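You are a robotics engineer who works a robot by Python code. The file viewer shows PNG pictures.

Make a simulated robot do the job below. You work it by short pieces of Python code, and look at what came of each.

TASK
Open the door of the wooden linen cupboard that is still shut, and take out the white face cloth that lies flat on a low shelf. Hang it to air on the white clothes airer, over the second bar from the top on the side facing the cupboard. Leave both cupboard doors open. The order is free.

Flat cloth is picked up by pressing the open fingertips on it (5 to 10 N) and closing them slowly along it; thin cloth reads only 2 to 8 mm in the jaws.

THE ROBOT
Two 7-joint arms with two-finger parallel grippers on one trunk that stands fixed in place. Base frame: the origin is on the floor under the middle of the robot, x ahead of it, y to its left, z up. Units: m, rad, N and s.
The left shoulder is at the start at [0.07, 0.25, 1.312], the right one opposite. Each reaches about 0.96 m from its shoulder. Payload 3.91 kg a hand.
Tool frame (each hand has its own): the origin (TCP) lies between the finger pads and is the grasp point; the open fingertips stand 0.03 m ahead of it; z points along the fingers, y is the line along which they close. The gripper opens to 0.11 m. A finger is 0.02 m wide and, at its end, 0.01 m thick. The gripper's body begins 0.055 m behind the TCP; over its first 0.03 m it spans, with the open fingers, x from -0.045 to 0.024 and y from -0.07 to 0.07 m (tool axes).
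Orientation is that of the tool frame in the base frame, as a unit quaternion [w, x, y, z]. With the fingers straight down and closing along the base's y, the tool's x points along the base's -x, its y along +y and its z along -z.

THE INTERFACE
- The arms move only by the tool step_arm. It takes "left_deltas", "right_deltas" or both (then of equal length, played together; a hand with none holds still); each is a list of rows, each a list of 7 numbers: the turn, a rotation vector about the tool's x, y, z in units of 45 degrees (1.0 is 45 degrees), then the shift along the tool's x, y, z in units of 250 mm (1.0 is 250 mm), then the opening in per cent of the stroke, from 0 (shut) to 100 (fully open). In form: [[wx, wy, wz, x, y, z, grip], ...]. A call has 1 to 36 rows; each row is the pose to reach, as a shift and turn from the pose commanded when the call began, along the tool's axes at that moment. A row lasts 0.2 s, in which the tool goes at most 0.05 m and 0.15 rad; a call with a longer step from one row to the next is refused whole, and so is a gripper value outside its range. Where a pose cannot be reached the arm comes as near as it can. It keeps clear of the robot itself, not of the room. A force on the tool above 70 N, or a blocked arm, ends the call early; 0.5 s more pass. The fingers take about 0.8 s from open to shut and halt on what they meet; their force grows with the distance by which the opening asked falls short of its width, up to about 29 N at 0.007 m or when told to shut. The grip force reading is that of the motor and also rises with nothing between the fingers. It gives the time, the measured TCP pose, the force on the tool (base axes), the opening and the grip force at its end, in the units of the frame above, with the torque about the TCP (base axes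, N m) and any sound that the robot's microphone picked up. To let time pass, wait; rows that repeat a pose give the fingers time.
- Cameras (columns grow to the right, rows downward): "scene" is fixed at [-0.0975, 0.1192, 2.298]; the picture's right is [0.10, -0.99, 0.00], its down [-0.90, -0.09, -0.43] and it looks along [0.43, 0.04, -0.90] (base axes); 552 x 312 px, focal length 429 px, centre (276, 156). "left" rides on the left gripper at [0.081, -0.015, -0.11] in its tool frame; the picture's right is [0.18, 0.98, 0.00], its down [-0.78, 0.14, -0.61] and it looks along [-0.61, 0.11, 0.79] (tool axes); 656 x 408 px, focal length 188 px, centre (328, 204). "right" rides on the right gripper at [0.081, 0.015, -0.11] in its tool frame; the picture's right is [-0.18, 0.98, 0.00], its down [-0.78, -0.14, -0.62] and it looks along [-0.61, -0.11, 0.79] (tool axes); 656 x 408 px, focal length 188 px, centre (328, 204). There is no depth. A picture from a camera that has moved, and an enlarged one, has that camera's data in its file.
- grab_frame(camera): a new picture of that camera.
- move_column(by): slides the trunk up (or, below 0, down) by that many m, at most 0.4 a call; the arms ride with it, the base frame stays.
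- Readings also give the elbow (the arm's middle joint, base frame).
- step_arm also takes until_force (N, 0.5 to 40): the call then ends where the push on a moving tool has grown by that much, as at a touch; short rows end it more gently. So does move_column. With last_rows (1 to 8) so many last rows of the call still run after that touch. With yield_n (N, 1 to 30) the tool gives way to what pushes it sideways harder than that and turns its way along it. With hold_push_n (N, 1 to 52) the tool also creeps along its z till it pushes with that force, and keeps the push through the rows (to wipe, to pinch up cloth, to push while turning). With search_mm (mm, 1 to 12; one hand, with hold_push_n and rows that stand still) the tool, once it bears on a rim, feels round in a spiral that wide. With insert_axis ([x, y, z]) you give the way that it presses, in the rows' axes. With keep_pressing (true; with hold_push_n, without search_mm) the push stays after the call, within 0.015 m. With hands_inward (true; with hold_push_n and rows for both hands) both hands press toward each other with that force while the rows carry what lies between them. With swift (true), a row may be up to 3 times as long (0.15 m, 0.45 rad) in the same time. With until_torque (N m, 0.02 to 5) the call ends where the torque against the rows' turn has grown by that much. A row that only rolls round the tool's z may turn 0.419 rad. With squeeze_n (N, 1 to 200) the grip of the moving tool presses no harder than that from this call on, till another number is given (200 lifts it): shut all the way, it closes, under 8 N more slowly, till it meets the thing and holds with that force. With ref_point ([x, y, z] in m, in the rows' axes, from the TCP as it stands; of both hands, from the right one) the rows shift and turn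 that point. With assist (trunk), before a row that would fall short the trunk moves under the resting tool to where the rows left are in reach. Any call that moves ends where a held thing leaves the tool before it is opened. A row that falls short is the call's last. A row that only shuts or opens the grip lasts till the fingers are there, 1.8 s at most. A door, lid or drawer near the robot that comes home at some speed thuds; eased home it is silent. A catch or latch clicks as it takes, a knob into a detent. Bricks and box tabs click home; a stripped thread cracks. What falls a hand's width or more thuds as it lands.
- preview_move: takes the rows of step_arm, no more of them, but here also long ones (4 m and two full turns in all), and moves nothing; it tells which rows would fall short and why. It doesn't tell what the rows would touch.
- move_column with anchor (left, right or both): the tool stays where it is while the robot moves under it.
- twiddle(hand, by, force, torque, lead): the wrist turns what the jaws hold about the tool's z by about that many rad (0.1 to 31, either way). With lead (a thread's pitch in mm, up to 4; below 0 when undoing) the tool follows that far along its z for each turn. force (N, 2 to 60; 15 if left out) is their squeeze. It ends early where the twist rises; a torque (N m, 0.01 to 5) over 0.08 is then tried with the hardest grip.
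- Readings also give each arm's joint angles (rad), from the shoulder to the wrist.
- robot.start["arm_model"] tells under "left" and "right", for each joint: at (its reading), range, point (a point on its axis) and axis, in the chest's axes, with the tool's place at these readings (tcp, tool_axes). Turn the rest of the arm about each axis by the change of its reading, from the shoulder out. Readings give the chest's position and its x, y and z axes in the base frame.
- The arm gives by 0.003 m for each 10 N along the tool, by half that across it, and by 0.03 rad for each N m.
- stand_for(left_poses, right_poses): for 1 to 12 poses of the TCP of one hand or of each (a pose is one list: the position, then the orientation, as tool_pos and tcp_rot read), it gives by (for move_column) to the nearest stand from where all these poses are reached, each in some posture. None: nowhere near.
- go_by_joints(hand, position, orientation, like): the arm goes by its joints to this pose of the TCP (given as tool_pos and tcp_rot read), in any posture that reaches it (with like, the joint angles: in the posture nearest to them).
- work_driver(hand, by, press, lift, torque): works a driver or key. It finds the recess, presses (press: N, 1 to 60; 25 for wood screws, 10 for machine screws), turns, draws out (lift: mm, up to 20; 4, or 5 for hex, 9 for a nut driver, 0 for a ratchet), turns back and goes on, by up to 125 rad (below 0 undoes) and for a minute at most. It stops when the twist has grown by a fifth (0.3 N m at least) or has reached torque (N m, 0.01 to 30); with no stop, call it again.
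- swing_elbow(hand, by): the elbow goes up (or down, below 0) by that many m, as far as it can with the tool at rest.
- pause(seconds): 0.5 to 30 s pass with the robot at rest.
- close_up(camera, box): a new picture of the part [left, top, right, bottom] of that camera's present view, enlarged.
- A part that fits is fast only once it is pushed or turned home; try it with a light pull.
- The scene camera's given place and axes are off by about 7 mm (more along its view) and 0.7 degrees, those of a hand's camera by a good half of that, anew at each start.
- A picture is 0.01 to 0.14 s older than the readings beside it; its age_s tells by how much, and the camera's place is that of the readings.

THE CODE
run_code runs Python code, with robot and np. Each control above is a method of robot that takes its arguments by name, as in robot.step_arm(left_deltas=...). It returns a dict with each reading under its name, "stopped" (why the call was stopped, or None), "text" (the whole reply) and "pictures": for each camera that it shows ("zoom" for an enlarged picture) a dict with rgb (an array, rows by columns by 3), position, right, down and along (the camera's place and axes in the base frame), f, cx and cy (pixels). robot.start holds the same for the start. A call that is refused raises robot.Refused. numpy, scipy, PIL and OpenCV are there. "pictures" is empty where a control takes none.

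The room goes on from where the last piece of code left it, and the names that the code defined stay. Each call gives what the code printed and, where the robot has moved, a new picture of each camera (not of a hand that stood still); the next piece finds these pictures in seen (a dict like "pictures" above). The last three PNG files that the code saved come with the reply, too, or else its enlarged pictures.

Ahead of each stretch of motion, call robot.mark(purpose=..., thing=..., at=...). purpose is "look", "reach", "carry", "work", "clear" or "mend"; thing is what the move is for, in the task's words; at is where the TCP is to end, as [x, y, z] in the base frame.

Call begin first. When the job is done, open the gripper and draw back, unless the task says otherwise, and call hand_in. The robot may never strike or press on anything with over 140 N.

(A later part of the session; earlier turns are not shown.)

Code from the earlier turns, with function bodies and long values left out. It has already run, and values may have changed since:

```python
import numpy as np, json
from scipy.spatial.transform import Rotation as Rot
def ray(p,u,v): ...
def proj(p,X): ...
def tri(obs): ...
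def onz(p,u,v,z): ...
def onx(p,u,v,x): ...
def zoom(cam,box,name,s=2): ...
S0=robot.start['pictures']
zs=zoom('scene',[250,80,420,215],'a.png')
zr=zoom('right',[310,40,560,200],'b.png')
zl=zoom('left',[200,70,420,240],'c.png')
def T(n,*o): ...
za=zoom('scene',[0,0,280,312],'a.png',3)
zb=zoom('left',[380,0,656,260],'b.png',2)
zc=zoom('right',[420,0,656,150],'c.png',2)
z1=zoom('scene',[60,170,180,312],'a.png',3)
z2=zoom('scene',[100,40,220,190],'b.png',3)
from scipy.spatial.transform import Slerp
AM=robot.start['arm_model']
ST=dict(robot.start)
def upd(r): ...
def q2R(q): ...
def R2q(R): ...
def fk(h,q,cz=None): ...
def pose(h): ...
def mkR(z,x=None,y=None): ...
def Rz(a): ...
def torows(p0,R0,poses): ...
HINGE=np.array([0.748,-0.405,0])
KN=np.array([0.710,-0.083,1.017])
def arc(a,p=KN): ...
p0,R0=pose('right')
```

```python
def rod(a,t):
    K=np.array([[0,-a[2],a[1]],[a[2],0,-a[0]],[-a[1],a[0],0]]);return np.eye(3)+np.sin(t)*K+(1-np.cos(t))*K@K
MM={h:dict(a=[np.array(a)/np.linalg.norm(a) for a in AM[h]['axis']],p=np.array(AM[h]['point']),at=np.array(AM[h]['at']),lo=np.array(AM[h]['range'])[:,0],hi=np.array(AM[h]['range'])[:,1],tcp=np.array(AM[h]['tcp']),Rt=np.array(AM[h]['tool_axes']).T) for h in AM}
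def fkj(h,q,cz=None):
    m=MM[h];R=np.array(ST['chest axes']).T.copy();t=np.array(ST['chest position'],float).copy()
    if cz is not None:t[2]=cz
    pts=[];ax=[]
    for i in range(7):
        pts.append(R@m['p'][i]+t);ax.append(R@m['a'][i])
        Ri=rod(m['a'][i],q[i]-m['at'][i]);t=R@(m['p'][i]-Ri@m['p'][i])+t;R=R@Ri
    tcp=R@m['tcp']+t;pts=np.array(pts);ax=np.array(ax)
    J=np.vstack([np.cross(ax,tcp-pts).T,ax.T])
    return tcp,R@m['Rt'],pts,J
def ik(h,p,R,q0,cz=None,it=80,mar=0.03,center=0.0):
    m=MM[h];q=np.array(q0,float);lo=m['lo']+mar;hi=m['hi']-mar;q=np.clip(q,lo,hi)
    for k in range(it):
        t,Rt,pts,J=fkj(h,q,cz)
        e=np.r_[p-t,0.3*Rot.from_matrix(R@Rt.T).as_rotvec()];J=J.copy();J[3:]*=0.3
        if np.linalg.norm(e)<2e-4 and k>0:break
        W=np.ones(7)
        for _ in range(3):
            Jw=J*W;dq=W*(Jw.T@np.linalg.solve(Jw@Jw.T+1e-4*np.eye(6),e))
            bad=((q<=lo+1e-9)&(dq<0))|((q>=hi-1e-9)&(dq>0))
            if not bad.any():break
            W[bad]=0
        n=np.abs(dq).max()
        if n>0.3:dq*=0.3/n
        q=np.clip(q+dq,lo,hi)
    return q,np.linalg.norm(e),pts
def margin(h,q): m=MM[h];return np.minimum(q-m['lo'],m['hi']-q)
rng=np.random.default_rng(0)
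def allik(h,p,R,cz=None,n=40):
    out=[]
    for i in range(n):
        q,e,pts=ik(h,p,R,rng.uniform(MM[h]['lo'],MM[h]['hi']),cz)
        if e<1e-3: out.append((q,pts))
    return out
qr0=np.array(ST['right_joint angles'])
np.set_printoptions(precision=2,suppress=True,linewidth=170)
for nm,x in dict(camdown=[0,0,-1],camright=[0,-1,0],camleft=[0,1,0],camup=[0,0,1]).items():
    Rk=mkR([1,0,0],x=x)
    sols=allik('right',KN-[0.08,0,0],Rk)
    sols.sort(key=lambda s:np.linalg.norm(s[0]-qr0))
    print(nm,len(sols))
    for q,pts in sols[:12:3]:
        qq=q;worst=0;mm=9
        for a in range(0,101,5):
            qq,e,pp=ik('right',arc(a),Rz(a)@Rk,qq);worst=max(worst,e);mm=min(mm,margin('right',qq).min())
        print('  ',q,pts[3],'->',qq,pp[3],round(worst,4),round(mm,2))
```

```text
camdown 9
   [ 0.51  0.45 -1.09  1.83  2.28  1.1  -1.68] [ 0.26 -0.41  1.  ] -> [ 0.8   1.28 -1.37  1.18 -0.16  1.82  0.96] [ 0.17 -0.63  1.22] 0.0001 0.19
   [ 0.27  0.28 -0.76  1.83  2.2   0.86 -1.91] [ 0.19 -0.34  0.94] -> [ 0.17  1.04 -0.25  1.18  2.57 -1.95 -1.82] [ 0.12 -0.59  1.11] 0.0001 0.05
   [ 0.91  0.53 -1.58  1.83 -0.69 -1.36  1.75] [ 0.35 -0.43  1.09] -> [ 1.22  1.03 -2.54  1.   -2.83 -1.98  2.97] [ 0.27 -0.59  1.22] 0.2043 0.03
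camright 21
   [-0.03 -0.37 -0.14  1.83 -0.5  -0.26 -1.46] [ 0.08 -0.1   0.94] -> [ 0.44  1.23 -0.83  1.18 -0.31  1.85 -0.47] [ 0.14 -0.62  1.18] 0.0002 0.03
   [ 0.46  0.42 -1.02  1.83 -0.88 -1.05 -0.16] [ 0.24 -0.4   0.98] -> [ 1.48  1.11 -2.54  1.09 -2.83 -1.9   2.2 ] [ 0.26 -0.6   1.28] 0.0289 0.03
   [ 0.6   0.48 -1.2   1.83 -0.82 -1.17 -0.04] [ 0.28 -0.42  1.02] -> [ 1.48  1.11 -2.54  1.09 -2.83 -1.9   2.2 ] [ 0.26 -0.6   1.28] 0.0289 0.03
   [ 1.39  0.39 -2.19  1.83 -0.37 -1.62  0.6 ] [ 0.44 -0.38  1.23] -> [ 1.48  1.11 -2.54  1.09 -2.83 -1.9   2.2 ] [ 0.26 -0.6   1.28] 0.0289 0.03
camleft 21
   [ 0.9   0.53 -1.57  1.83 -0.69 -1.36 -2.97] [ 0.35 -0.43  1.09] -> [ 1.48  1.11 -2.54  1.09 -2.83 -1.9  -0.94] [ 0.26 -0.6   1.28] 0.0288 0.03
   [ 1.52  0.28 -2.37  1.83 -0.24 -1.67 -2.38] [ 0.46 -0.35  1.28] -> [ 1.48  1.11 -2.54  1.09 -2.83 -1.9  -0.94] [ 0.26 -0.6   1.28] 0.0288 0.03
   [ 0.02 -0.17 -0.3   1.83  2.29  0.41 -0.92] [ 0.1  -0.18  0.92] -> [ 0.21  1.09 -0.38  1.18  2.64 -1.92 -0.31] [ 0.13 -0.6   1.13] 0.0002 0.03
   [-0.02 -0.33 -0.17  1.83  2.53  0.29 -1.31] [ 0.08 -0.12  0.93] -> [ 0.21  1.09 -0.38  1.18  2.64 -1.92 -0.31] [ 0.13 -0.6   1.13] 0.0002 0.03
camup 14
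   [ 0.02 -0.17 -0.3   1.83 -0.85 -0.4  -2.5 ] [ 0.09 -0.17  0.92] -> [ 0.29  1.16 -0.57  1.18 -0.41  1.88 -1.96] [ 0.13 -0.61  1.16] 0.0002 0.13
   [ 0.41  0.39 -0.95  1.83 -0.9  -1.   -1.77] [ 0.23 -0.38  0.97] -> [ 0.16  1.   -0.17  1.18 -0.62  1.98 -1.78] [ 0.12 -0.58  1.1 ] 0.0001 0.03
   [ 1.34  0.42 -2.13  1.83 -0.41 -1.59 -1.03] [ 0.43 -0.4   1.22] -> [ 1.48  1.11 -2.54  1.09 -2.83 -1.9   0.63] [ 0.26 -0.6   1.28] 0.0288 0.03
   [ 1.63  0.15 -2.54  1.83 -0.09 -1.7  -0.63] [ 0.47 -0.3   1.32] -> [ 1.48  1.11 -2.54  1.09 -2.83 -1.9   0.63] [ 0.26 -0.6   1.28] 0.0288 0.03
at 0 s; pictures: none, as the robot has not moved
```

```python
def tiltR(t,yaw=0): # t: degrees forward from straight down; camera behind
    t=np.radians(t);return Rz(yaw)@mkR([np.sin(t),0,-np.cos(t)],y=[0,1,0])
for t in(30,40,50):
    Rk=tiltR(t)
    pre=KN-0.08*Rk[:,2]-[0.02,0,0]
    sl=Slerp([0,1],Rot.from_matrix([R0,Rk]))
    ps=[(p0+(pre-p0)*s,sl(s).as_matrix(),60) for s in np.linspace(0.125,1,8)]+[(KN,Rk,60)]+[(arc(a),Rz(a)@Rk,0) for a in range(5,106,5)]
    print(t,robot.preview_move(right_deltas=torows(p0,R0,ps))['text'])
    qq=qr0
    for i,(p,R,g) in enumerate(ps):
        qq,e,pp=ik('right',p,R,qq)
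        if i in(7,8,12,16,20,24,28):print('  ',i,qq,pp[3],pp[5],round(e,4))
```

```text
30 right hand would fall short: row 21, 22, 23, 24, 25, 26, 27, 28, 29, 30 (row 21: joint 3, 7 at its end (1 is at the shoulder); short by 0.015 m and 0.052 rad; another posture of the arm reaches the last pose; with assist the robot looks for a place from which the rows are in reach)
   7 [ 1.26  0.5  -1.33  1.78 -2.31  1.52 -1.93] [ 0.41 -0.42  1.21] [ 0.55 -0.08  1.25] 0.0
   8 [ 1.2   0.43 -1.37  1.53 -2.37  1.34 -2.03] [ 0.42 -0.4   1.18] [ 0.61 -0.08  1.18] 0.0002
   12 [ 1.15  0.69 -1.4   1.93 -2.32  1.25 -2.22] [ 0.36 -0.49  1.18] [ 0.51 -0.15  1.18] 0.0
   16 [ 1.12  1.01 -1.44  2.18 -2.18  1.04 -2.59] [ 0.28 -0.58  1.21] [ 0.44 -0.24  1.18] 0.0
   20 [ 2.01  1.17 -2.54  2.27 -1.95  0.53 -2.97] [ 0.23 -0.61  1.37] [ 0.39 -0.34  1.18] 0.0208
   24 [ 1.88  1.27 -2.54  2.31 -2.32  0.57 -2.97] [ 0.2  -0.63  1.33] [ 0.35 -0.36  1.14] 0.1471
   28 [ 1.52  1.22 -2.54  1.41 -2.83 -0.81 -2.92] [ 0.22 -0.62  1.29] [ 0.42 -0.62  0.98] 0.2421
40 right hand would fall short: row 21, 22, 23, 24, 25, 26, 27, 28, 29, 30 (row 21: joint 3, 7 at its end (1 is at the shoulder); short by 0.018 m and 0.052 rad; another posture of the arm reaches the last pose; with assist the robot looks for a place from which the rows are in reach)
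   7 [ 1.21  0.53 -1.37  1.89 -2.53  1.49 -1.84] [ 0.4  -0.43  1.19] [ 0.52 -0.08  1.22] 0.0
   8 [ 1.17  0.46 -1.4   1.61 -2.58  1.28 -1.92] [ 0.41 -0.41  1.17] [ 0.59 -0.08  1.16] 0.0002
   12 [ 1.13  0.73 -1.45  1.99 -2.53  1.13 -2.1 ] [ 0.35 -0.5   1.18] [ 0.49 -0.16  1.16] 0.0
   16 [ 1.13  1.07 -1.52  2.22 -2.36  0.83 -2.48] [ 0.26 -0.59  1.22] [ 0.42 -0.26  1.16] 0.0
   20 [ 1.96  1.25 -2.54  2.27 -2.05  0.36 -2.97] [ 0.2  -0.63  1.35] [ 0.38 -0.36  1.16] 0.0249
   24 [ 1.78  1.36 -2.54  2.21 -2.48  0.22 -2.97] [ 0.17 -0.64  1.31] [ 0.34 -0.4   1.09] 0.1523
   28 [ 1.21  0.7  -2.54  0.06 -2.83 -1.98 -2.52] [ 0.36 -0.5   1.18] [ 0.62 -0.73  1.08] 0.2133
50 right hand would fall short: row 21, 22, 23, 24, 25, 26, 27, 28, 29, 30 (row 21: joint 3, 7 at its end (1 is at the shoulder); short by 0.02 m and 0.07 rad; another posture of the arm reaches the last pose; with assist the robot looks for a place from which the rows are in reach)
   7 [ 1.15  0.55 -1.41  1.96 -2.78  1.46 -1.75] [ 0.39 -0.44  1.17] [ 0.48 -0.08  1.19] 0.0
   8 [ 1.13  0.48 -1.43  1.66 -2.8   1.24 -1.82] [ 0.4  -0.41  1.16] [ 0.56 -0.08  1.14] 0.0002
   12 [ 1.09  0.77 -1.49  2.03 -2.78  1.04 -1.97] [ 0.34 -0.51  1.17] [ 0.47 -0.17  1.14] 0.0
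   16 [ 1.13  1.12 -1.61  2.24 -2.63  0.63 -2.29] [ 0.24 -0.6   1.23] [ 0.4  -0.28  1.14] 0.0
   20 [ 1.89  1.31 -2.54  2.24 -2.14  0.15 -2.97] [ 0.18 -0.63  1.33] [ 0.37 -0.38  1.13] 0.026
   24 [ 1.67  1.33 -2.54  1.87 -2.83 -0.52 -2.62] [ 0.18 -0.63  1.31] [ 0.38 -0.5   1.03] 0.1314
   28 [ 1.38  0.98 -2.54  0.79 -2.83 -1.71 -2.57] [ 0.29 -0.58  1.25] [ 0.52 -0.73  1.  ] 0.1736
at 0 s; pictures: scene
```

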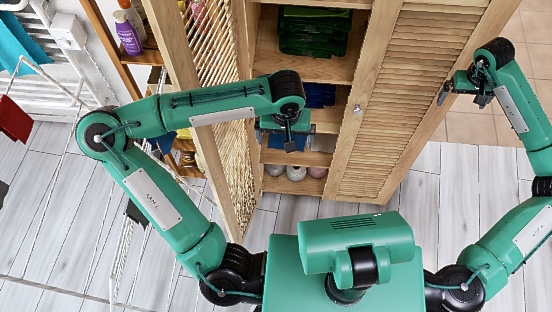

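```python
def upR(t,yaw=0): # camera on top / forward
    t=np.radians(t);return Rz(yaw)@mkR([np.sin(t),0,-np.cos(t)],y=[0,-1,0])
def rollz(a): return Rot.from_euler('z',a,degrees=True).as_matrix()
for t in(45,50,55):
    Rk=upR(t)
    pre=KN-0.06*Rk[:,2]-[0.03,0,0]
    for sg in(1,-1):
        ps=[(p0+(pre-p0)*s,tiltR(t*s)@rollz(sg*180*s),60) for s in np.linspace(0.125,1,8)]+[(KN,Rk,60)]+[(arc(a),Rz(a)@Rk,0) for a in range(5,106,5)]
        print(t,sg,robot.preview_move(right_deltas=torows(p0,R0,ps))['text'])
        qq=qr0
        if sg==1:
          for i,(p,R,g) in enumerate(ps):
            qq,e,pp=ik('right',p,R,qq)
            if i in(3,7,8,12,16,20,24,28):print('  ',i,qq,pp[3],pp[5],round(e,4))
```

```text
45 1 right hand would fall short: row 9, 10 (row 9: joint 7 at its end (1 is at the shoulder); short by 0.027 m and 2.025 rad; another posture of the arm reaches the last pose; with assist the robot looks for a place from which the rows are in reach)
   3 [ 1.27  0.76 -1.1   1.87 -2.05  1.67 -0.6 ] [ 0.36 -0.51  1.23] [ 0.56 -0.22  1.34] 0.0
   7 [ 0.89  0.46 -1.07  1.91 -2.83  1.55  1.1 ] [ 0.36 -0.41  1.09] [ 0.5  -0.08  1.19] 0.0
   8 [ 0.93  0.4  -1.11  1.64 -2.83  1.34  1.05] [ 0.38 -0.39  1.09] [ 0.58 -0.08  1.15] 0.0001
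   12 [ 0.83  0.69 -1.13  2.02 -2.68  1.19  0.87] [ 0.31 -0.49  1.1 ] [ 0.48 -0.16  1.15] 0.0
   16 [ 0.78  1.06 -1.16  2.23 -2.41  0.84  0.54] [ 0.22 -0.59  1.17] [ 0.41 -0.27  1.15] 0.0
   20 [ 0.84  1.42 -1.3   2.22 -1.63  0.53 -0.42] [ 0.13 -0.64  1.26] [ 0.38 -0.39  1.15] 0.0
   24 [ 0.82  1.57 -1.27  1.98 -0.89  0.85 -1.44] [ 0.09 -0.65  1.3 ] [ 0.4  -0.52  1.15] 0.0001
   28 [ 0.87  1.48 -1.23  1.58 -0.83  1.37 -1.88] [ 0.11 -0.65  1.28] [ 0.46 -0.63  1.15] 0.0
45 -1 right hand would fall short: row 2, 3, 4, 5, 6, 7, 8, 9, 10 (row 2: joint 7 at its end (1 is at the shoulder); short by 0.009 m and 0.087 rad; another posture of the arm reaches the last pose; with assist the robot looks for a place from which the rows are in reach)
50 1 right hand would fall short: row 9, 10 (row 9: joint 7 at its end (1 is at the shoulder); short by 0.026 m and 1.972 rad; another posture of the arm reaches the last pose; with assist the robot looks for a place from which the rows are in reach)
   3 [ 1.25  0.77 -1.1   1.9  -2.09  1.65 -0.58] [ 0.36 -0.51  1.23] [ 0.55 -0.22  1.34] 0.0
   7 [ 1.07  0.54 -1.34  1.94 -2.83  1.46  1.33] [ 0.38 -0.44  1.15] [ 0.49 -0.08  1.18] 0.0
   8 [ 1.07  0.47 -1.35  1.66 -2.83  1.26  1.27] [ 0.39 -0.41  1.14] [ 0.56 -0.08  1.14] 0.0001
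   12 [ 1.02  0.76 -1.41  2.03 -2.78  1.06  1.11] [ 0.33 -0.51  1.16] [ 0.47 -0.17  1.14] 0.0
   16 [ 1.04  1.12 -1.51  2.24 -2.6   0.65  0.79] [ 0.24 -0.6   1.22] [ 0.4  -0.28  1.14] 0.0
   20 [ 1.34  1.44 -1.87  2.2  -1.45  0.35 -0.59] [ 0.14 -0.64  1.29] [ 0.38 -0.4   1.14] 0.0
   24 [ 1.31  1.57 -1.79  1.95 -0.75  0.84 -1.57] [ 0.09 -0.65  1.3 ] [ 0.4  -0.53  1.14] 0.0
   28 [ 1.33  1.47 -1.77  1.54 -0.69  1.37 -1.97] [ 0.13 -0.65  1.29] [ 0.46 -0.64  1.14] 0.0
50 -1 right hand would fall short: row 2, 3, 4, 5, 6, 7, 8, 9, 10 (row 2: joint 7 at its end (1 is at the shoulder); short by 0.008 m and 0.07 rad; another posture of the arm reaches the last pose; with assist the robot looks for a place from which the rows are in reach)
55 1 right hand would fall short: row 9, 10, 12, 13, 14, 15, 16, 17, 18, 19 (row 9: joint 7 at its end (1 is at the shoulder); short by 0.026 m and 1.885 rad; another posture of the arm reaches the last pose; with assist the robot looks for a place from which the rows are in reach)
   3 [ 1.24  0.78 -1.09  1.93 -2.13  1.62 -0.57] [ 0.35 -0.52  1.22] [ 0.54 -0.22  1.33] 0.0
   7 [ 1.35  0.55 -1.73  1.96 -2.83  1.37  1.65] [ 0.41 -0.44  1.23] [ 0.48 -0.08  1.16] 0.0
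   8 [ 1.34  0.48 -1.75  1.68 -2.82  1.17  1.6 ] [ 0.42 -0.42  1.22] [ 0.55 -0.08  1.13] 0.0001
   12 [ 0.75  0.72 -1.09  2.04 -2.83  1.06  0.9 ] [ 0.29 -0.5   1.09] [ 0.46 -0.17  1.13] 0.0114
   16 [ 0.53  1.06 -0.97  2.23 -2.56  0.68  0.53] [ 0.19 -0.59  1.14] [ 0.39 -0.28  1.13] 0.0
   20 [ 0.73  1.45 -1.26  2.19 -1.29  0.33 -0.8 ] [ 0.12 -0.64  1.27] [ 0.37 -0.41  1.13] 0.0
   24 [ 0.65  1.56 -1.16  1.92 -0.61  0.85 -1.7 ] [ 0.09 -0.65  1.3 ] [ 0.4  -0.54  1.13] 0.0
   28 [ 0.72  1.44 -1.11  1.49 -0.69  1.46 -1.96] [ 0.12 -0.64  1.27] [ 0.46 -0.65  1.13] 0.0
55 -1 right hand would fall short: row 2, 3, 4, 5, 6, 7, 8, 9, 10, 12, 13, 14, 15, 16, 17, 18, 19 (row 2: joint 7 at its end (1 is at the shoulder); short by 0.007 m and 0.07 rad; another posture of the arm reaches the last pose; with assist the robot looks for a place from which the rows are in reach)
at 0 s; pictures: scene
```

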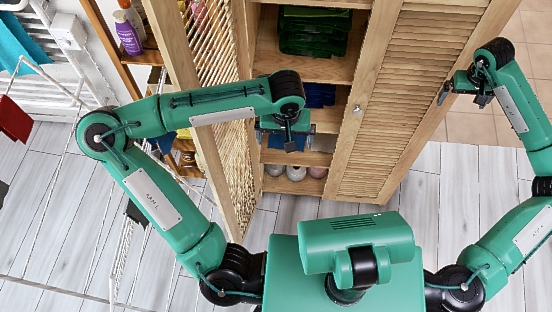

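```python
np.set_printoptions(precision=4,suppress=True,linewidth=170)
def torows(p0,R0,poses):
    rows=[];prev=np.zeros(3)
    for p,R,g in poses:
        w=Rot.from_matrix(R0.T@R).as_rotvec();n=np.linalg.norm(w)
        if n>1e-6:
            w2=w/n*(n-2*np.pi)
            if np.linalg.norm(w2-prev)<np.linalg.norm(w-prev):w=w2
        prev=w
        s=R0.T@(np.array(p)-p0)/0.25
        rows.append([float(v) for v in(*(w/(np.pi/4)),*s,g)])
    return rows
def sample(f,dp=0.04,dr=0.135,n=None,ramp=2.5):
    ss=np.linspace(0,1,401);P=[f(s) for s in ss]
    c=[0]
    for a,b in zip(P[:-1],P[1:]):
        c.append(c[-1]+max(np.linalg.norm(b[0]-a[0])/dp,Rot.from_matrix(a[1].T@b[1]).magnitude()/dr,1e-9))
    c=np.array(c);L=c[-1]
    if n is None:n=int(np.ceil(L+ramp))
    k=np.arange(n)+0.5;v=np.minimum(1,np.minimum(k,n-k)/max(ramp,1e-6));u=np.cumsum(v)/v.sum()*L
    return [f(float(np.interp(x,c,ss))) for x in u]
CMD={h:pose(h) for h in('left','right')}
def show(r,hs=('left','right')):
    print('t',r.get('t'),'stopped',r['stopped'])
    for h in hs:
        print(h,*[f"{k}={r[h+'_'+k]}" for k in('tool_pos','tcp_rot','force','wrist_torque','grip_width','finger_force','joint angles','elbow') if h+'_'+k in r])
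    print('chest',r.get('chest position'),r.get('trunk travel left (down, up)'))
    extra=[l for l in r['text'].split('\n') if not any(l.startswith(x) for x in('left_','right_','t:','chest','trunk travel'))]
    print(extra)
def go(left=None,right=None,**kw):
    a={}
    if left is not None:a['left_deltas']=torows(*CMD['left'],left)
    if right is not None:a['right_deltas']=torows(*CMD['right'],right)
    r=upd(robot.step_arm(**a,**kw))
    for h,ps in(('left',left),('right',right)):
        if ps is not None:
            p,R=pose(h)
            if r['stopped'] is None and not any(k in kw for k in('yield_n','hold_push_n','until_force')) and np.linalg.norm(p-ps[-1][0])<0.004: CMD[h]=(np.array(ps[-1][0]),ps[-1][1])
            else: CMD[h]=(p,R)
    show(r,[h for h,ps in(('left',left),('right',right)) if ps is not None]);return r
def pv(left=None,right=None):
    a={}
    if left is not None:a['left_deltas']=torows(*CMD['left'],left)
    if right is not None:a['right_deltas']=torows(*CMD['right'],right)
    t=robot.preview_move(**a)['text'];print(t);return t
TK=48;Rk=upR(TK);pre=KN-0.055*Rk[:,2]-[0.025,0,0]
p0,R0=CMD['right']
f=lambda s:(p0+(pre-p0)*s+np.array([-0.025,0,0])*np.sin(np.pi*s),tiltR(TK*s)@rollz(180*s),100-40*s)
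ps=sample(f);print(len(ps),pre)
t=pv(right=ps)
if 'short' not in t:
    robot.mark(purpose='reach',thing='knob of the shut cupboard door',at=[float(v) for v in pre])
    r=go(right=ps)
```

```text
27 [ 0.6441 -0.083   1.0538]
every row is in reach
t 6.4 stopped None
right tool_pos=[0.6434, -0.0814, 1.0555] tcp_rot=[0.001, 0.913, 0.003, 0.408] force=[0.1, -1.0, 0.7] wrist_torque=[0.04, -0.01, 0.02] grip_width=0.0662 finger_force=0.0 joint angles=[0.953, 0.487, -1.175, 1.915, -2.857, 1.503, 1.183] elbow=[0.3676, -0.4216, 1.1045]
chest [0.0038, 0.0001, 1.3097] [-0.747, 0.193]
["right joints allow a turn about the tool's z of: [1.745, -5.236]"]
at 6 s; pictures: scene, right
```

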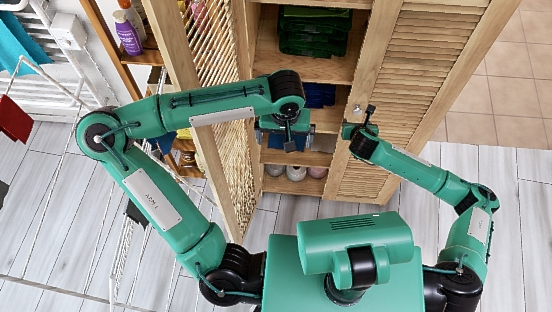

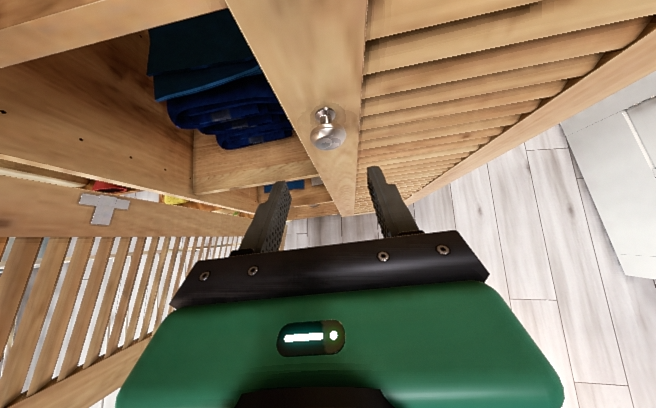

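```python
S1=dict(seen)
k1=zoom('right',[273,90,383,200],'a.png')
k2=zoom('right',[150,110,450,260],'b.png')
k3=zoom('scene',[320,85,412,165],'c.png')
print(k1['position'])
```

```text
[ 0.6152 -0.096   1.1901]
at 6 s; pictures: a.png, b.png, c.png
```

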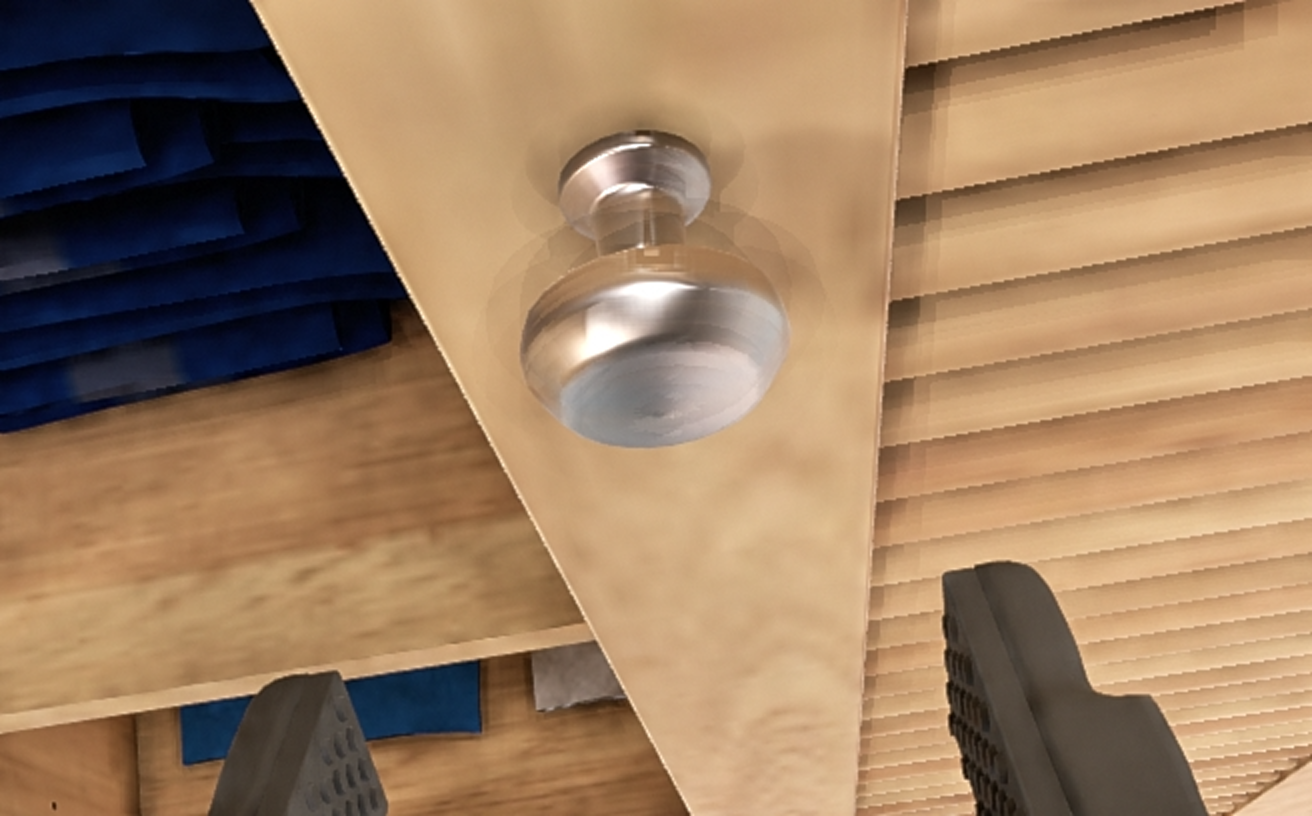

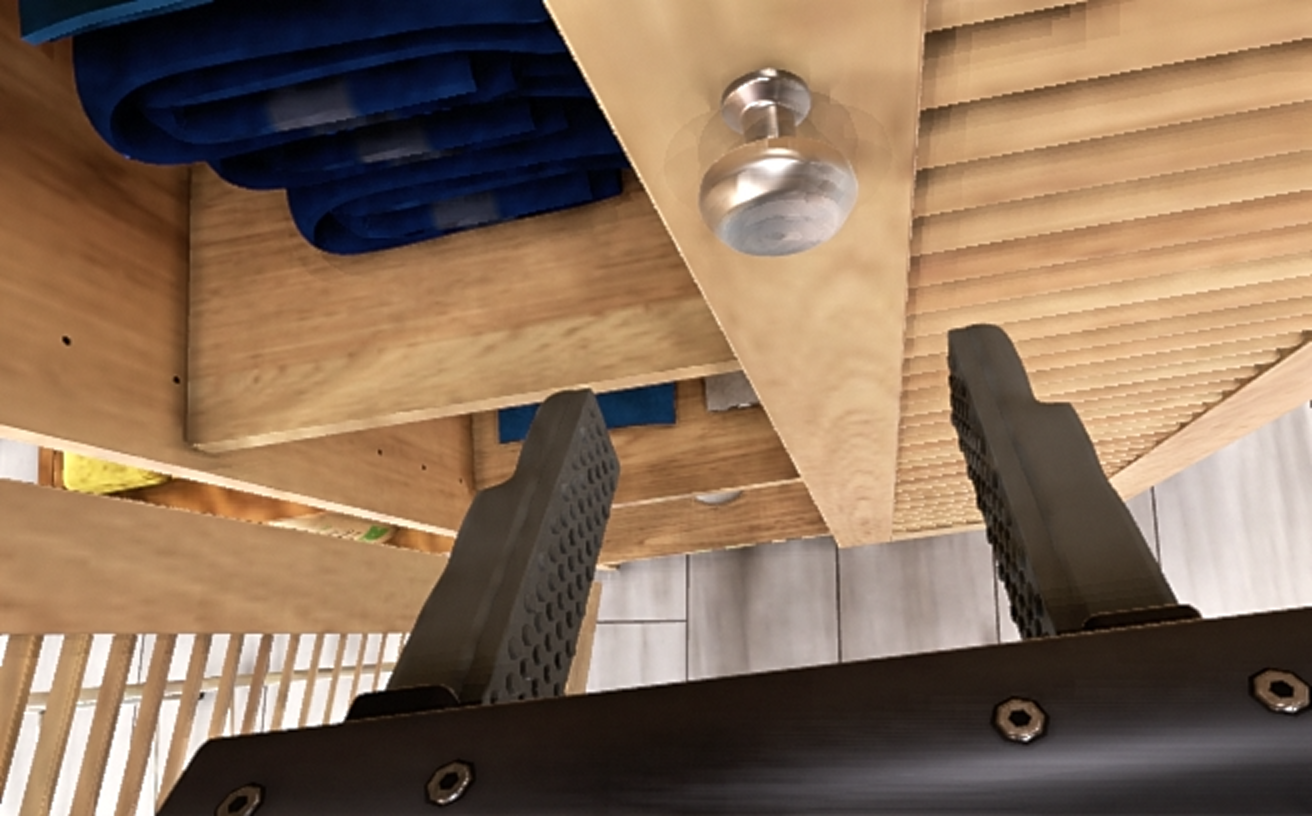

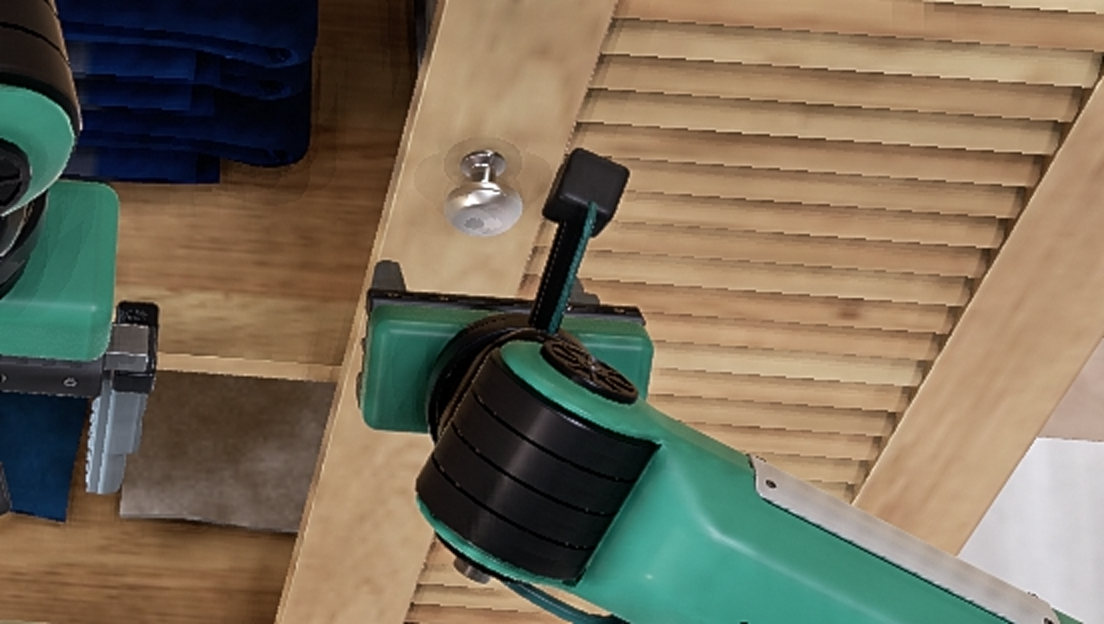

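```python
a=T('knob',(k1,655,345),(zr,836,522));T('knob3',(k1,655,345),(zr,836,522),(k3,483,206))
T('base',(k1,634,183),(zr,820,582))
T('shelf2 fl',(k2,192,445),(zr,1228,352),(zl,810,567))
T('blue fl',(k1,183,764),(zr,804,371),(zl,760,477))
T('blue fr',(k1,481,732),(zl,626,450))
T('pale fl',(k1,536,711),(zl,598,449))
T('door bl',(k2,840,547),(zr,378,253),(zl,572,268))
print('diam',268/k1['f']*((a-k1['position'])@k1['along']))
p,R=pose('right')
for y in(-0.0331,0.0331):
    for x in (0.01,-0.01): print(x,y,proj(k1,p+R@[x,y,0.03]),proj(k2,p+R@[x,y,0.03]))
print(R.T@(a-p))
```

```text
knob [ 0.715  -0.0854  1.0218] [0.0017 0.0017]
knob3 [ 0.7146 -0.084   1.0173] [0.0017 0.0042 0.0049]
base [ 0.7392 -0.0852  1.0219] [0.0018 0.0018]
shelf2 fl [0.7671 0.2779 0.7777] [0.0028 0.0039 0.0027]
blue fl [0.8452 0.2496 0.4459] [0.0057 0.0038 0.0038]
blue fr [0.8328 0.0752 0.4576] [0.0046 0.0046]
pale fl [0.8381 0.0418 0.4596] [0.0031 0.0031]
door bl [ 0.7382 -0.0517  0.0939] [0.006  0.0036 0.0038]
diam 0.035411115761407576
0.01 -0.0331 [351.2267 631.4532] [598.7349 364.7596]
-0.01 -0.0331 [401.8686 772.2238] [628.5885 447.7444]
0.01 0.0331 [931.8782 534.8297] [941.0313 307.7997]
-0.01 0.0331 [941.8975 688.8752] [946.9377 398.6101]
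[0.0227 0.0042 0.0758]
at 6 s; pictures: none, as the robot has not moved
```

```python
KN=np.array([0.715,-0.0854,1.020]);G=KN-0.0095*Rk[:,2]
p0,R0=CMD['right']
ps=sample(lambda s:(p0+(G-p0)*s,Rk,60-8*s),dp=0.022,ramp=2)+[(G,Rk,52),(G,Rk,0)]
robot.mark(purpose='reach',thing='knob of the shut cupboard door',at=[float(v) for v in G])
r=go(right=ps)
```

```text
t 8.9 stopped None
right tool_pos=[0.7058, -0.0865, 1.0284] tcp_rot=[0.001, 0.914, -0.001, 0.406] force=[-1.6, -5.2, 0.5] wrist_torque=[-0.02, -0.04, 0.09] grip_width=0.0342 finger_force=28.8 joint angles=[0.974, 0.442, -1.178, 1.695, -2.845, 1.344, 1.133] elbow=[0.3796, -0.4081, 1.1079]
chest [0.005, -0.0002, 1.3142] [-0.747, 0.193]
["right joints allow a turn about the tool's z of: [1.92, -5.236]"]
at 9 s; pictures: scene, right
```

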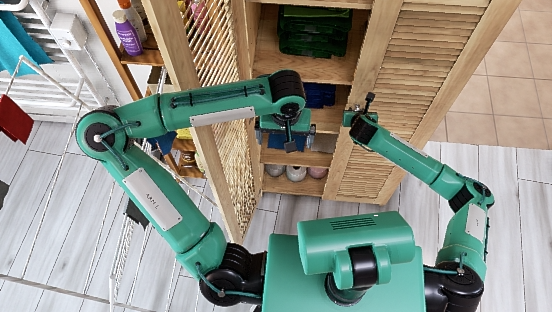

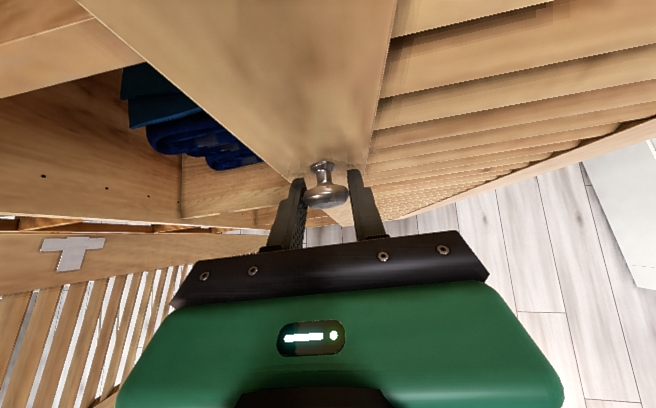

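```python
HINGE=np.array([0.741,-0.397,0]);G0,RG0=pose('right');CMD['right']=(G0,RG0)
t=pv(right=[(arc(a,G0),Rz(a)@RG0,0) for a in range(3,103,3)])
ps=sample(lambda s:(arc(45*s,G0),Rz(45*s)@RG0,0),dp=0.02,ramp=3);print(len(ps))
if 'short' not in t:
    robot.mark(purpose='work',thing='shut cupboard door',at=[float(v) for v in ps[-1][0]])
    r=go(right=ps,yield_n=10)
    p,R=pose('right');print(ps[-1][0],p,Rot.from_matrix(R@RG0.T).as_rotvec(degrees=True))
```

```text
every row is in reach
16
t 12.6 stopped None
right tool_pos=[0.4954, -0.1999, 1.029] tcp_rot=[-0.158, 0.843, 0.351, 0.376] force=[-1.8, 1.8, 1.5] wrist_torque=[0.11, 0.01, 0.02] grip_width=0.0342 finger_force=29.2 joint angles=[0.843, 1.182, -1.251, 2.271, -2.34, 0.672, 0.456] elbow=[0.2021, -0.6153, 1.2063]
chest [0.0039, -0.0004, 1.3119] [-0.747, 0.193]
["right joints allow a turn about the tool's z of: [3.665, -4.189]"]
[ 0.4966 -0.2023  1.0284] [ 0.4954 -0.1999  1.029 ] [ 0.2791 -0.1427 45.424 ]
at 13 s; pictures: scene, right
```

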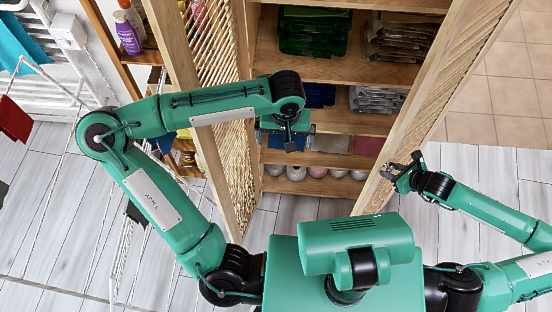

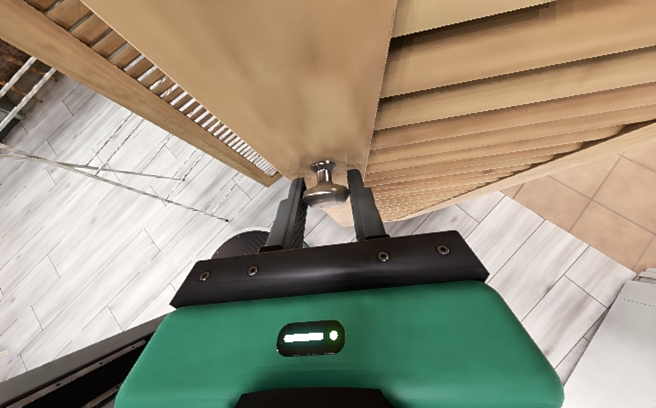

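```python
S2=dict(seen)
w1=zoom('right',[0,30,290,240],'a.png')
G1,RG1=pose('right');print(np.linalg.norm((G1-HINGE)[:2]),np.linalg.norm((G0-HINGE)[:2]))
H2=HINGE+np.array([0,0.001,0])
ps=sample(lambda s:(H2+Rz(52*s)@(G1-H2),Rz(52*s)@RG1,0),dp=0.02,ramp=3);print(len(ps))
t=pv(right=ps)
if 'short' not in t:
    robot.mark(purpose='work',thing='shut cupboard door',at=[float(v) for v in ps[-1][0]])
    r=go(right=ps,yield_n=10)
    p,R=pose('right');print(ps[-1][0],p,Rot.from_matrix(R@RG0.T).as_rotvec(degrees=True))
    w2=zoom('scene',[250,120,400,200],'b.png')
```

```text
0.31490914562775085 0.31248886380157614
18
every row is in reach
t 16.6 stopped None
right tool_pos=[0.4315, -0.4712, 1.0299] tcp_rot=[-0.307, 0.603, 0.686, 0.267] force=[-7.7, -1.4, 0.5] wrist_torque=[-0.08, 0.24, 0.33] grip_width=0.0342 finger_force=28.8 joint angles=[0.869, 1.517, -1.239, 1.682, -0.773, 1.3, -1.815] elbow=[0.1058, -0.648, 1.2918]
chest [0.0016, -0.0018, 1.3126] [-0.747, 0.193]
["right joints allow a turn about the tool's z of: [4.712, -1.222]"]
[ 0.4353 -0.4688  1.029 ] [ 0.4315 -0.4712  1.0299] [ 0.3137  0.1503 97.6193]
at 17 s; pictures: scene, right, a.png, b.png
```

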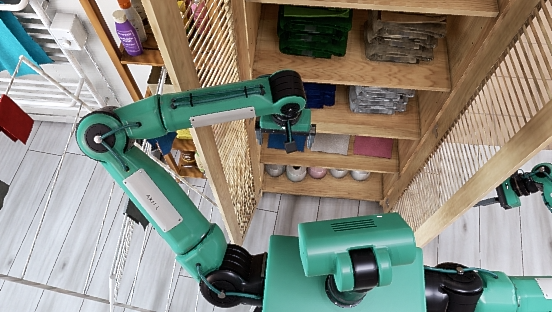

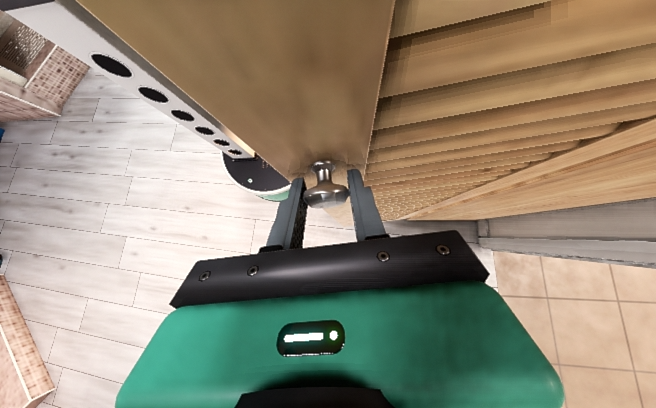

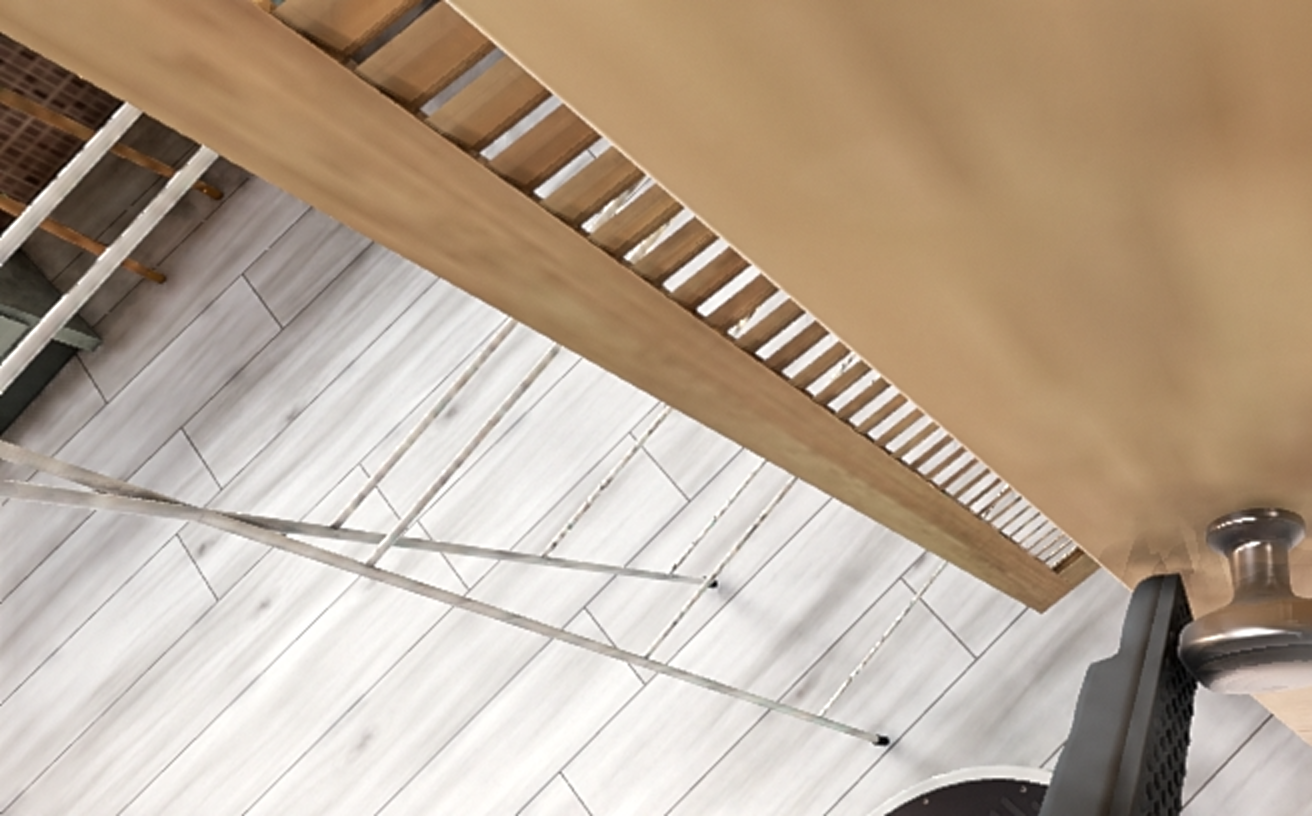

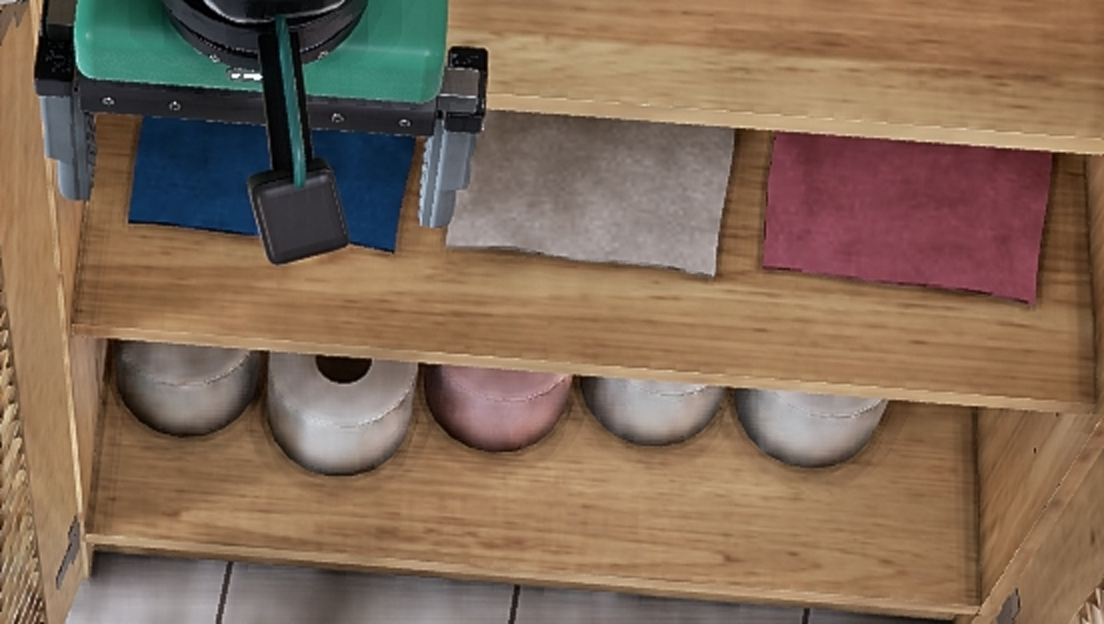

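```python
S3=dict(seen)
print('frame B',[onx(w1,u,v,0.055) for u,v in[(712,583),(670,577),(545,557),(335,528),(0,488)]])
print('frame A',[onx(w1,u,v,0.055) for u,v in[(882,740),(820,720),(645,661),(372,568),(0,448)]])
def yzline(p,u,v):
    o,d=ray(p,u,v);return o[1:],d[1:]/np.linalg.norm(d[1:])
def yzx(*obs):
    A=np.zeros((2,2));b=np.zeros(2);L=[yzline(*o) for o in obs]
    for o,d in L:
        M=np.eye(2)-np.outer(d,d);A+=M;b+=M@o
    X=np.linalg.solve(A,b);return X,[round(float((X-o)[0]*d[1]-(X-o)[1]*d[0]),4) for o,d in L]
def aty(p,u,v,ys):
    o,d=yzline(p,u,v);return [round(float(o[1]+d[1]/d[0]*(y-o[0])),3) for y in ys]
ys=[0.49,0.57,0.65,0.8,0.88,0.96]
print(ys)
for nm,p,pts in(('w1',w1,[(5,250),(130,113),(5,378),(205,155)]),('zb',zb,[(1100,665),(1300,515),(1040,622),(1300,400),(830,515),(1150,130),(790,495),(1100,50),(720,470),(1000,30)])):
    for u,v in pts: print(nm,u,v,aty(p,u,v,ys))
for z in(0.45,):
    print([onz(w2,u,v,z) for u,v in[(447,246),(714,276),(735,128),(763,266),(396,251),(128,221),(73,324),(1095,402)]])
v1=zoom('left',[540,60,656,260],'a.png')
```

```text
frame B [array([0.055 , 0.9395, 0.0355]), array([0.055 , 0.9041, 0.1388]), array([0.055 , 0.8336, 0.3622]), array([0.055 , 0.7501, 0.5956]), array([0.055 , 0.6685, 0.7976])]
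frame A [array([0.055 , 0.4745, 0.036 ]), array([0.055 , 0.5106, 0.1449]), array([0.055 , 0.5936, 0.3709]), array([0.055 , 0.6785, 0.5954]), array([0.055 , 0.7361, 0.7824])]
[0.49, 0.57, 0.65, 0.8, 0.88, 0.96]
w1 5 250 [0.919, 0.892, 0.865, 0.814, 0.787, 0.76]
w1 130 113 [0.92, 0.893, 0.866, 0.815, 0.788, 0.761]
w1 5 378 [0.894, 0.864, 0.834, 0.777, 0.748, 0.718]
w1 205 155 [0.895, 0.865, 0.835, 0.779, 0.749, 0.719]
zb 1100 665 [1.305, 1.264, 1.223, 1.146, 1.104, 1.063]
zb 1300 515 [1.304, 1.263, 1.221, 1.144, 1.103, 1.061]
zb 1040 622 [1.278, 1.231, 1.184, 1.096, 1.049, 1.002]
zb 1300 400 [1.276, 1.229, 1.181, 1.093, 1.045, 0.998]
zb 830 515 [1.158, 1.084, 1.01, 0.871, 0.798, 0.724]
zb 1150 130 [1.159, 1.085, 1.012, 0.873, 0.8, 0.726]
zb 790 495 [1.124, 1.042, 0.961, 0.808, 0.727, 0.645]
zb 1100 50 [1.111, 1.026, 0.942, 0.784, 0.7, 0.615]
zb 720 470 [1.056, 0.959, 0.863, 0.682, 0.585, 0.489]
zb 1000 30 [1.048, 0.95, 0.852, 0.667, 0.569, 0.471]
[array([0.8212, 0.0446, 0.45  ]), array([ 0.817 , -0.1294,  0.45  ]), array([ 0.9276, -0.14  ,  0.45  ]), array([ 0.8274, -0.1609,  0.45  ]), array([0.8142, 0.0774, 0.45  ]), array([0.8184, 0.2536, 0.45  ]), array([0.741 , 0.2808, 0.45  ]), array([ 0.7522, -0.3736,  0.45  ])]
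at 17 s; pictures: a.png
```

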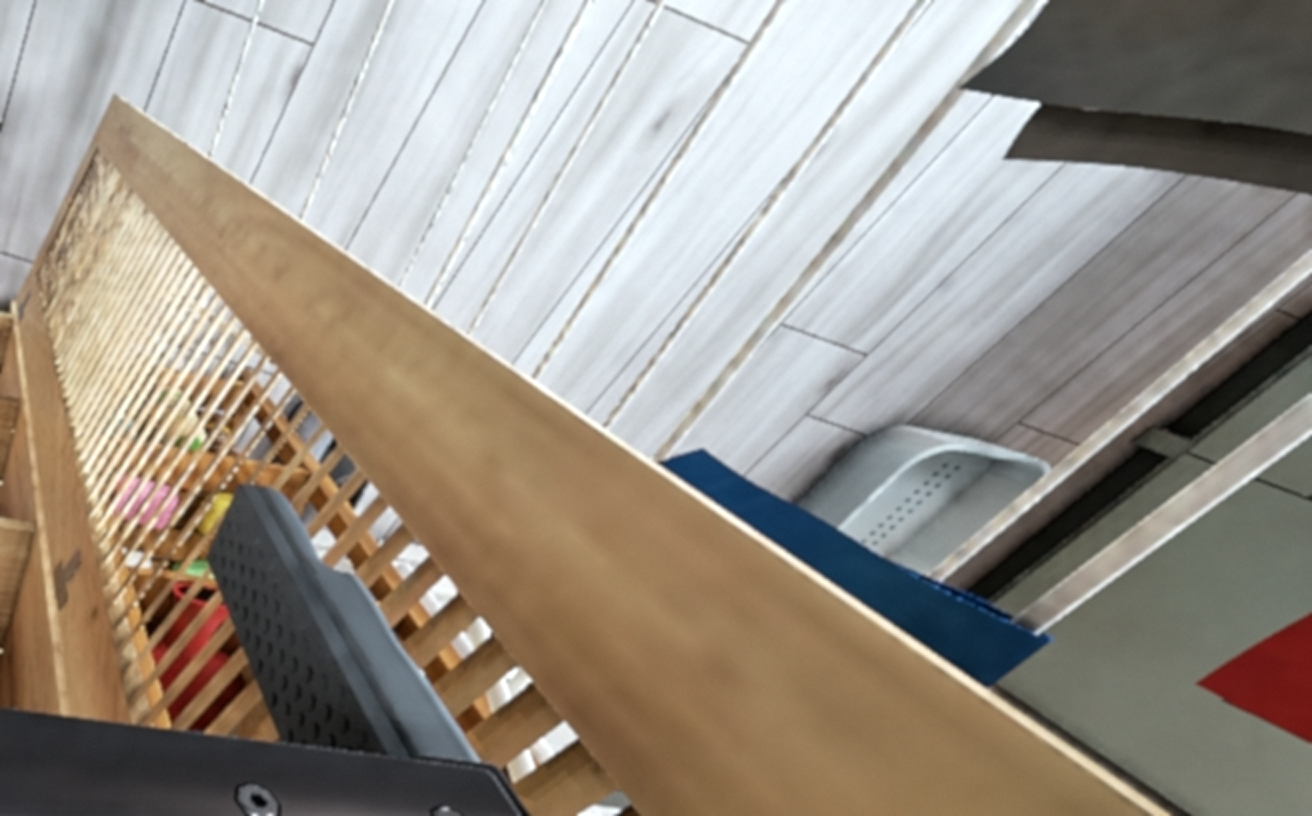

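```python
def xyx(*obs):
    A=np.zeros((2,2));b=np.zeros(2)
    for p,u,v in obs:
        o,d=ray(p,u,v);o=o[:2];d=d[:2]/np.linalg.norm(d[:2]);M=np.eye(2)-np.outer(d,d);A+=M;b+=M@o
    return np.linalg.solve(A,b)
T('ldoor corner',(zl,910,63),(w1,1045,612))
print('edge',xyx((zb,800,530),(w1,300,200)),xyx((zb,1100,740),(w1,100,85)))
def ony(p,u,v,y):
    o,d=ray(p,u,v);return o+d*(y-o[1])/d[1]
print('grey near top',onz(z1,815,287,1.30),'near low corner',ony(z1,953,402,0.49),ony(z1,915,360,0.53))
print('grey far low',ony(zb,1046,253,0.50),ony(zb,1079,307,0.53),'blue',ony(zb,1113,678,0.505),ony(zb,812,542,0.50),ony(zb,842,533,0.50))
print('top near end',onz(z1,738,705,1.32),onz(z1,740,690,1.295),'2nd',onz(z1,845,320,1.06),onz(z1,760,690,1.06))
```

```text
ldoor corner [0.4004 0.3703 0.0739] [0.0045 0.0045]
edge [0.3913 0.3621] [0.3925 0.3619]
grey near top [0.1844 0.5189 1.3   ] near low corner [0.1699 0.49   1.207 ] [0.2004 0.53   1.1482]
grey far low [0.278  0.5    1.1485] [0.2948 0.53   1.1559] blue [0.4171 0.505  1.3037] [0.437  0.5    1.1509] [0.4237 0.5    1.1634]
top near end [0.0321 0.4996 1.32  ] [0.0404 0.51   1.295 ] 2nd [0.2383 0.5975 1.06  ] [0.0736 0.593  1.06  ]
at 17 s; pictures: none, as the robot has not moved
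```

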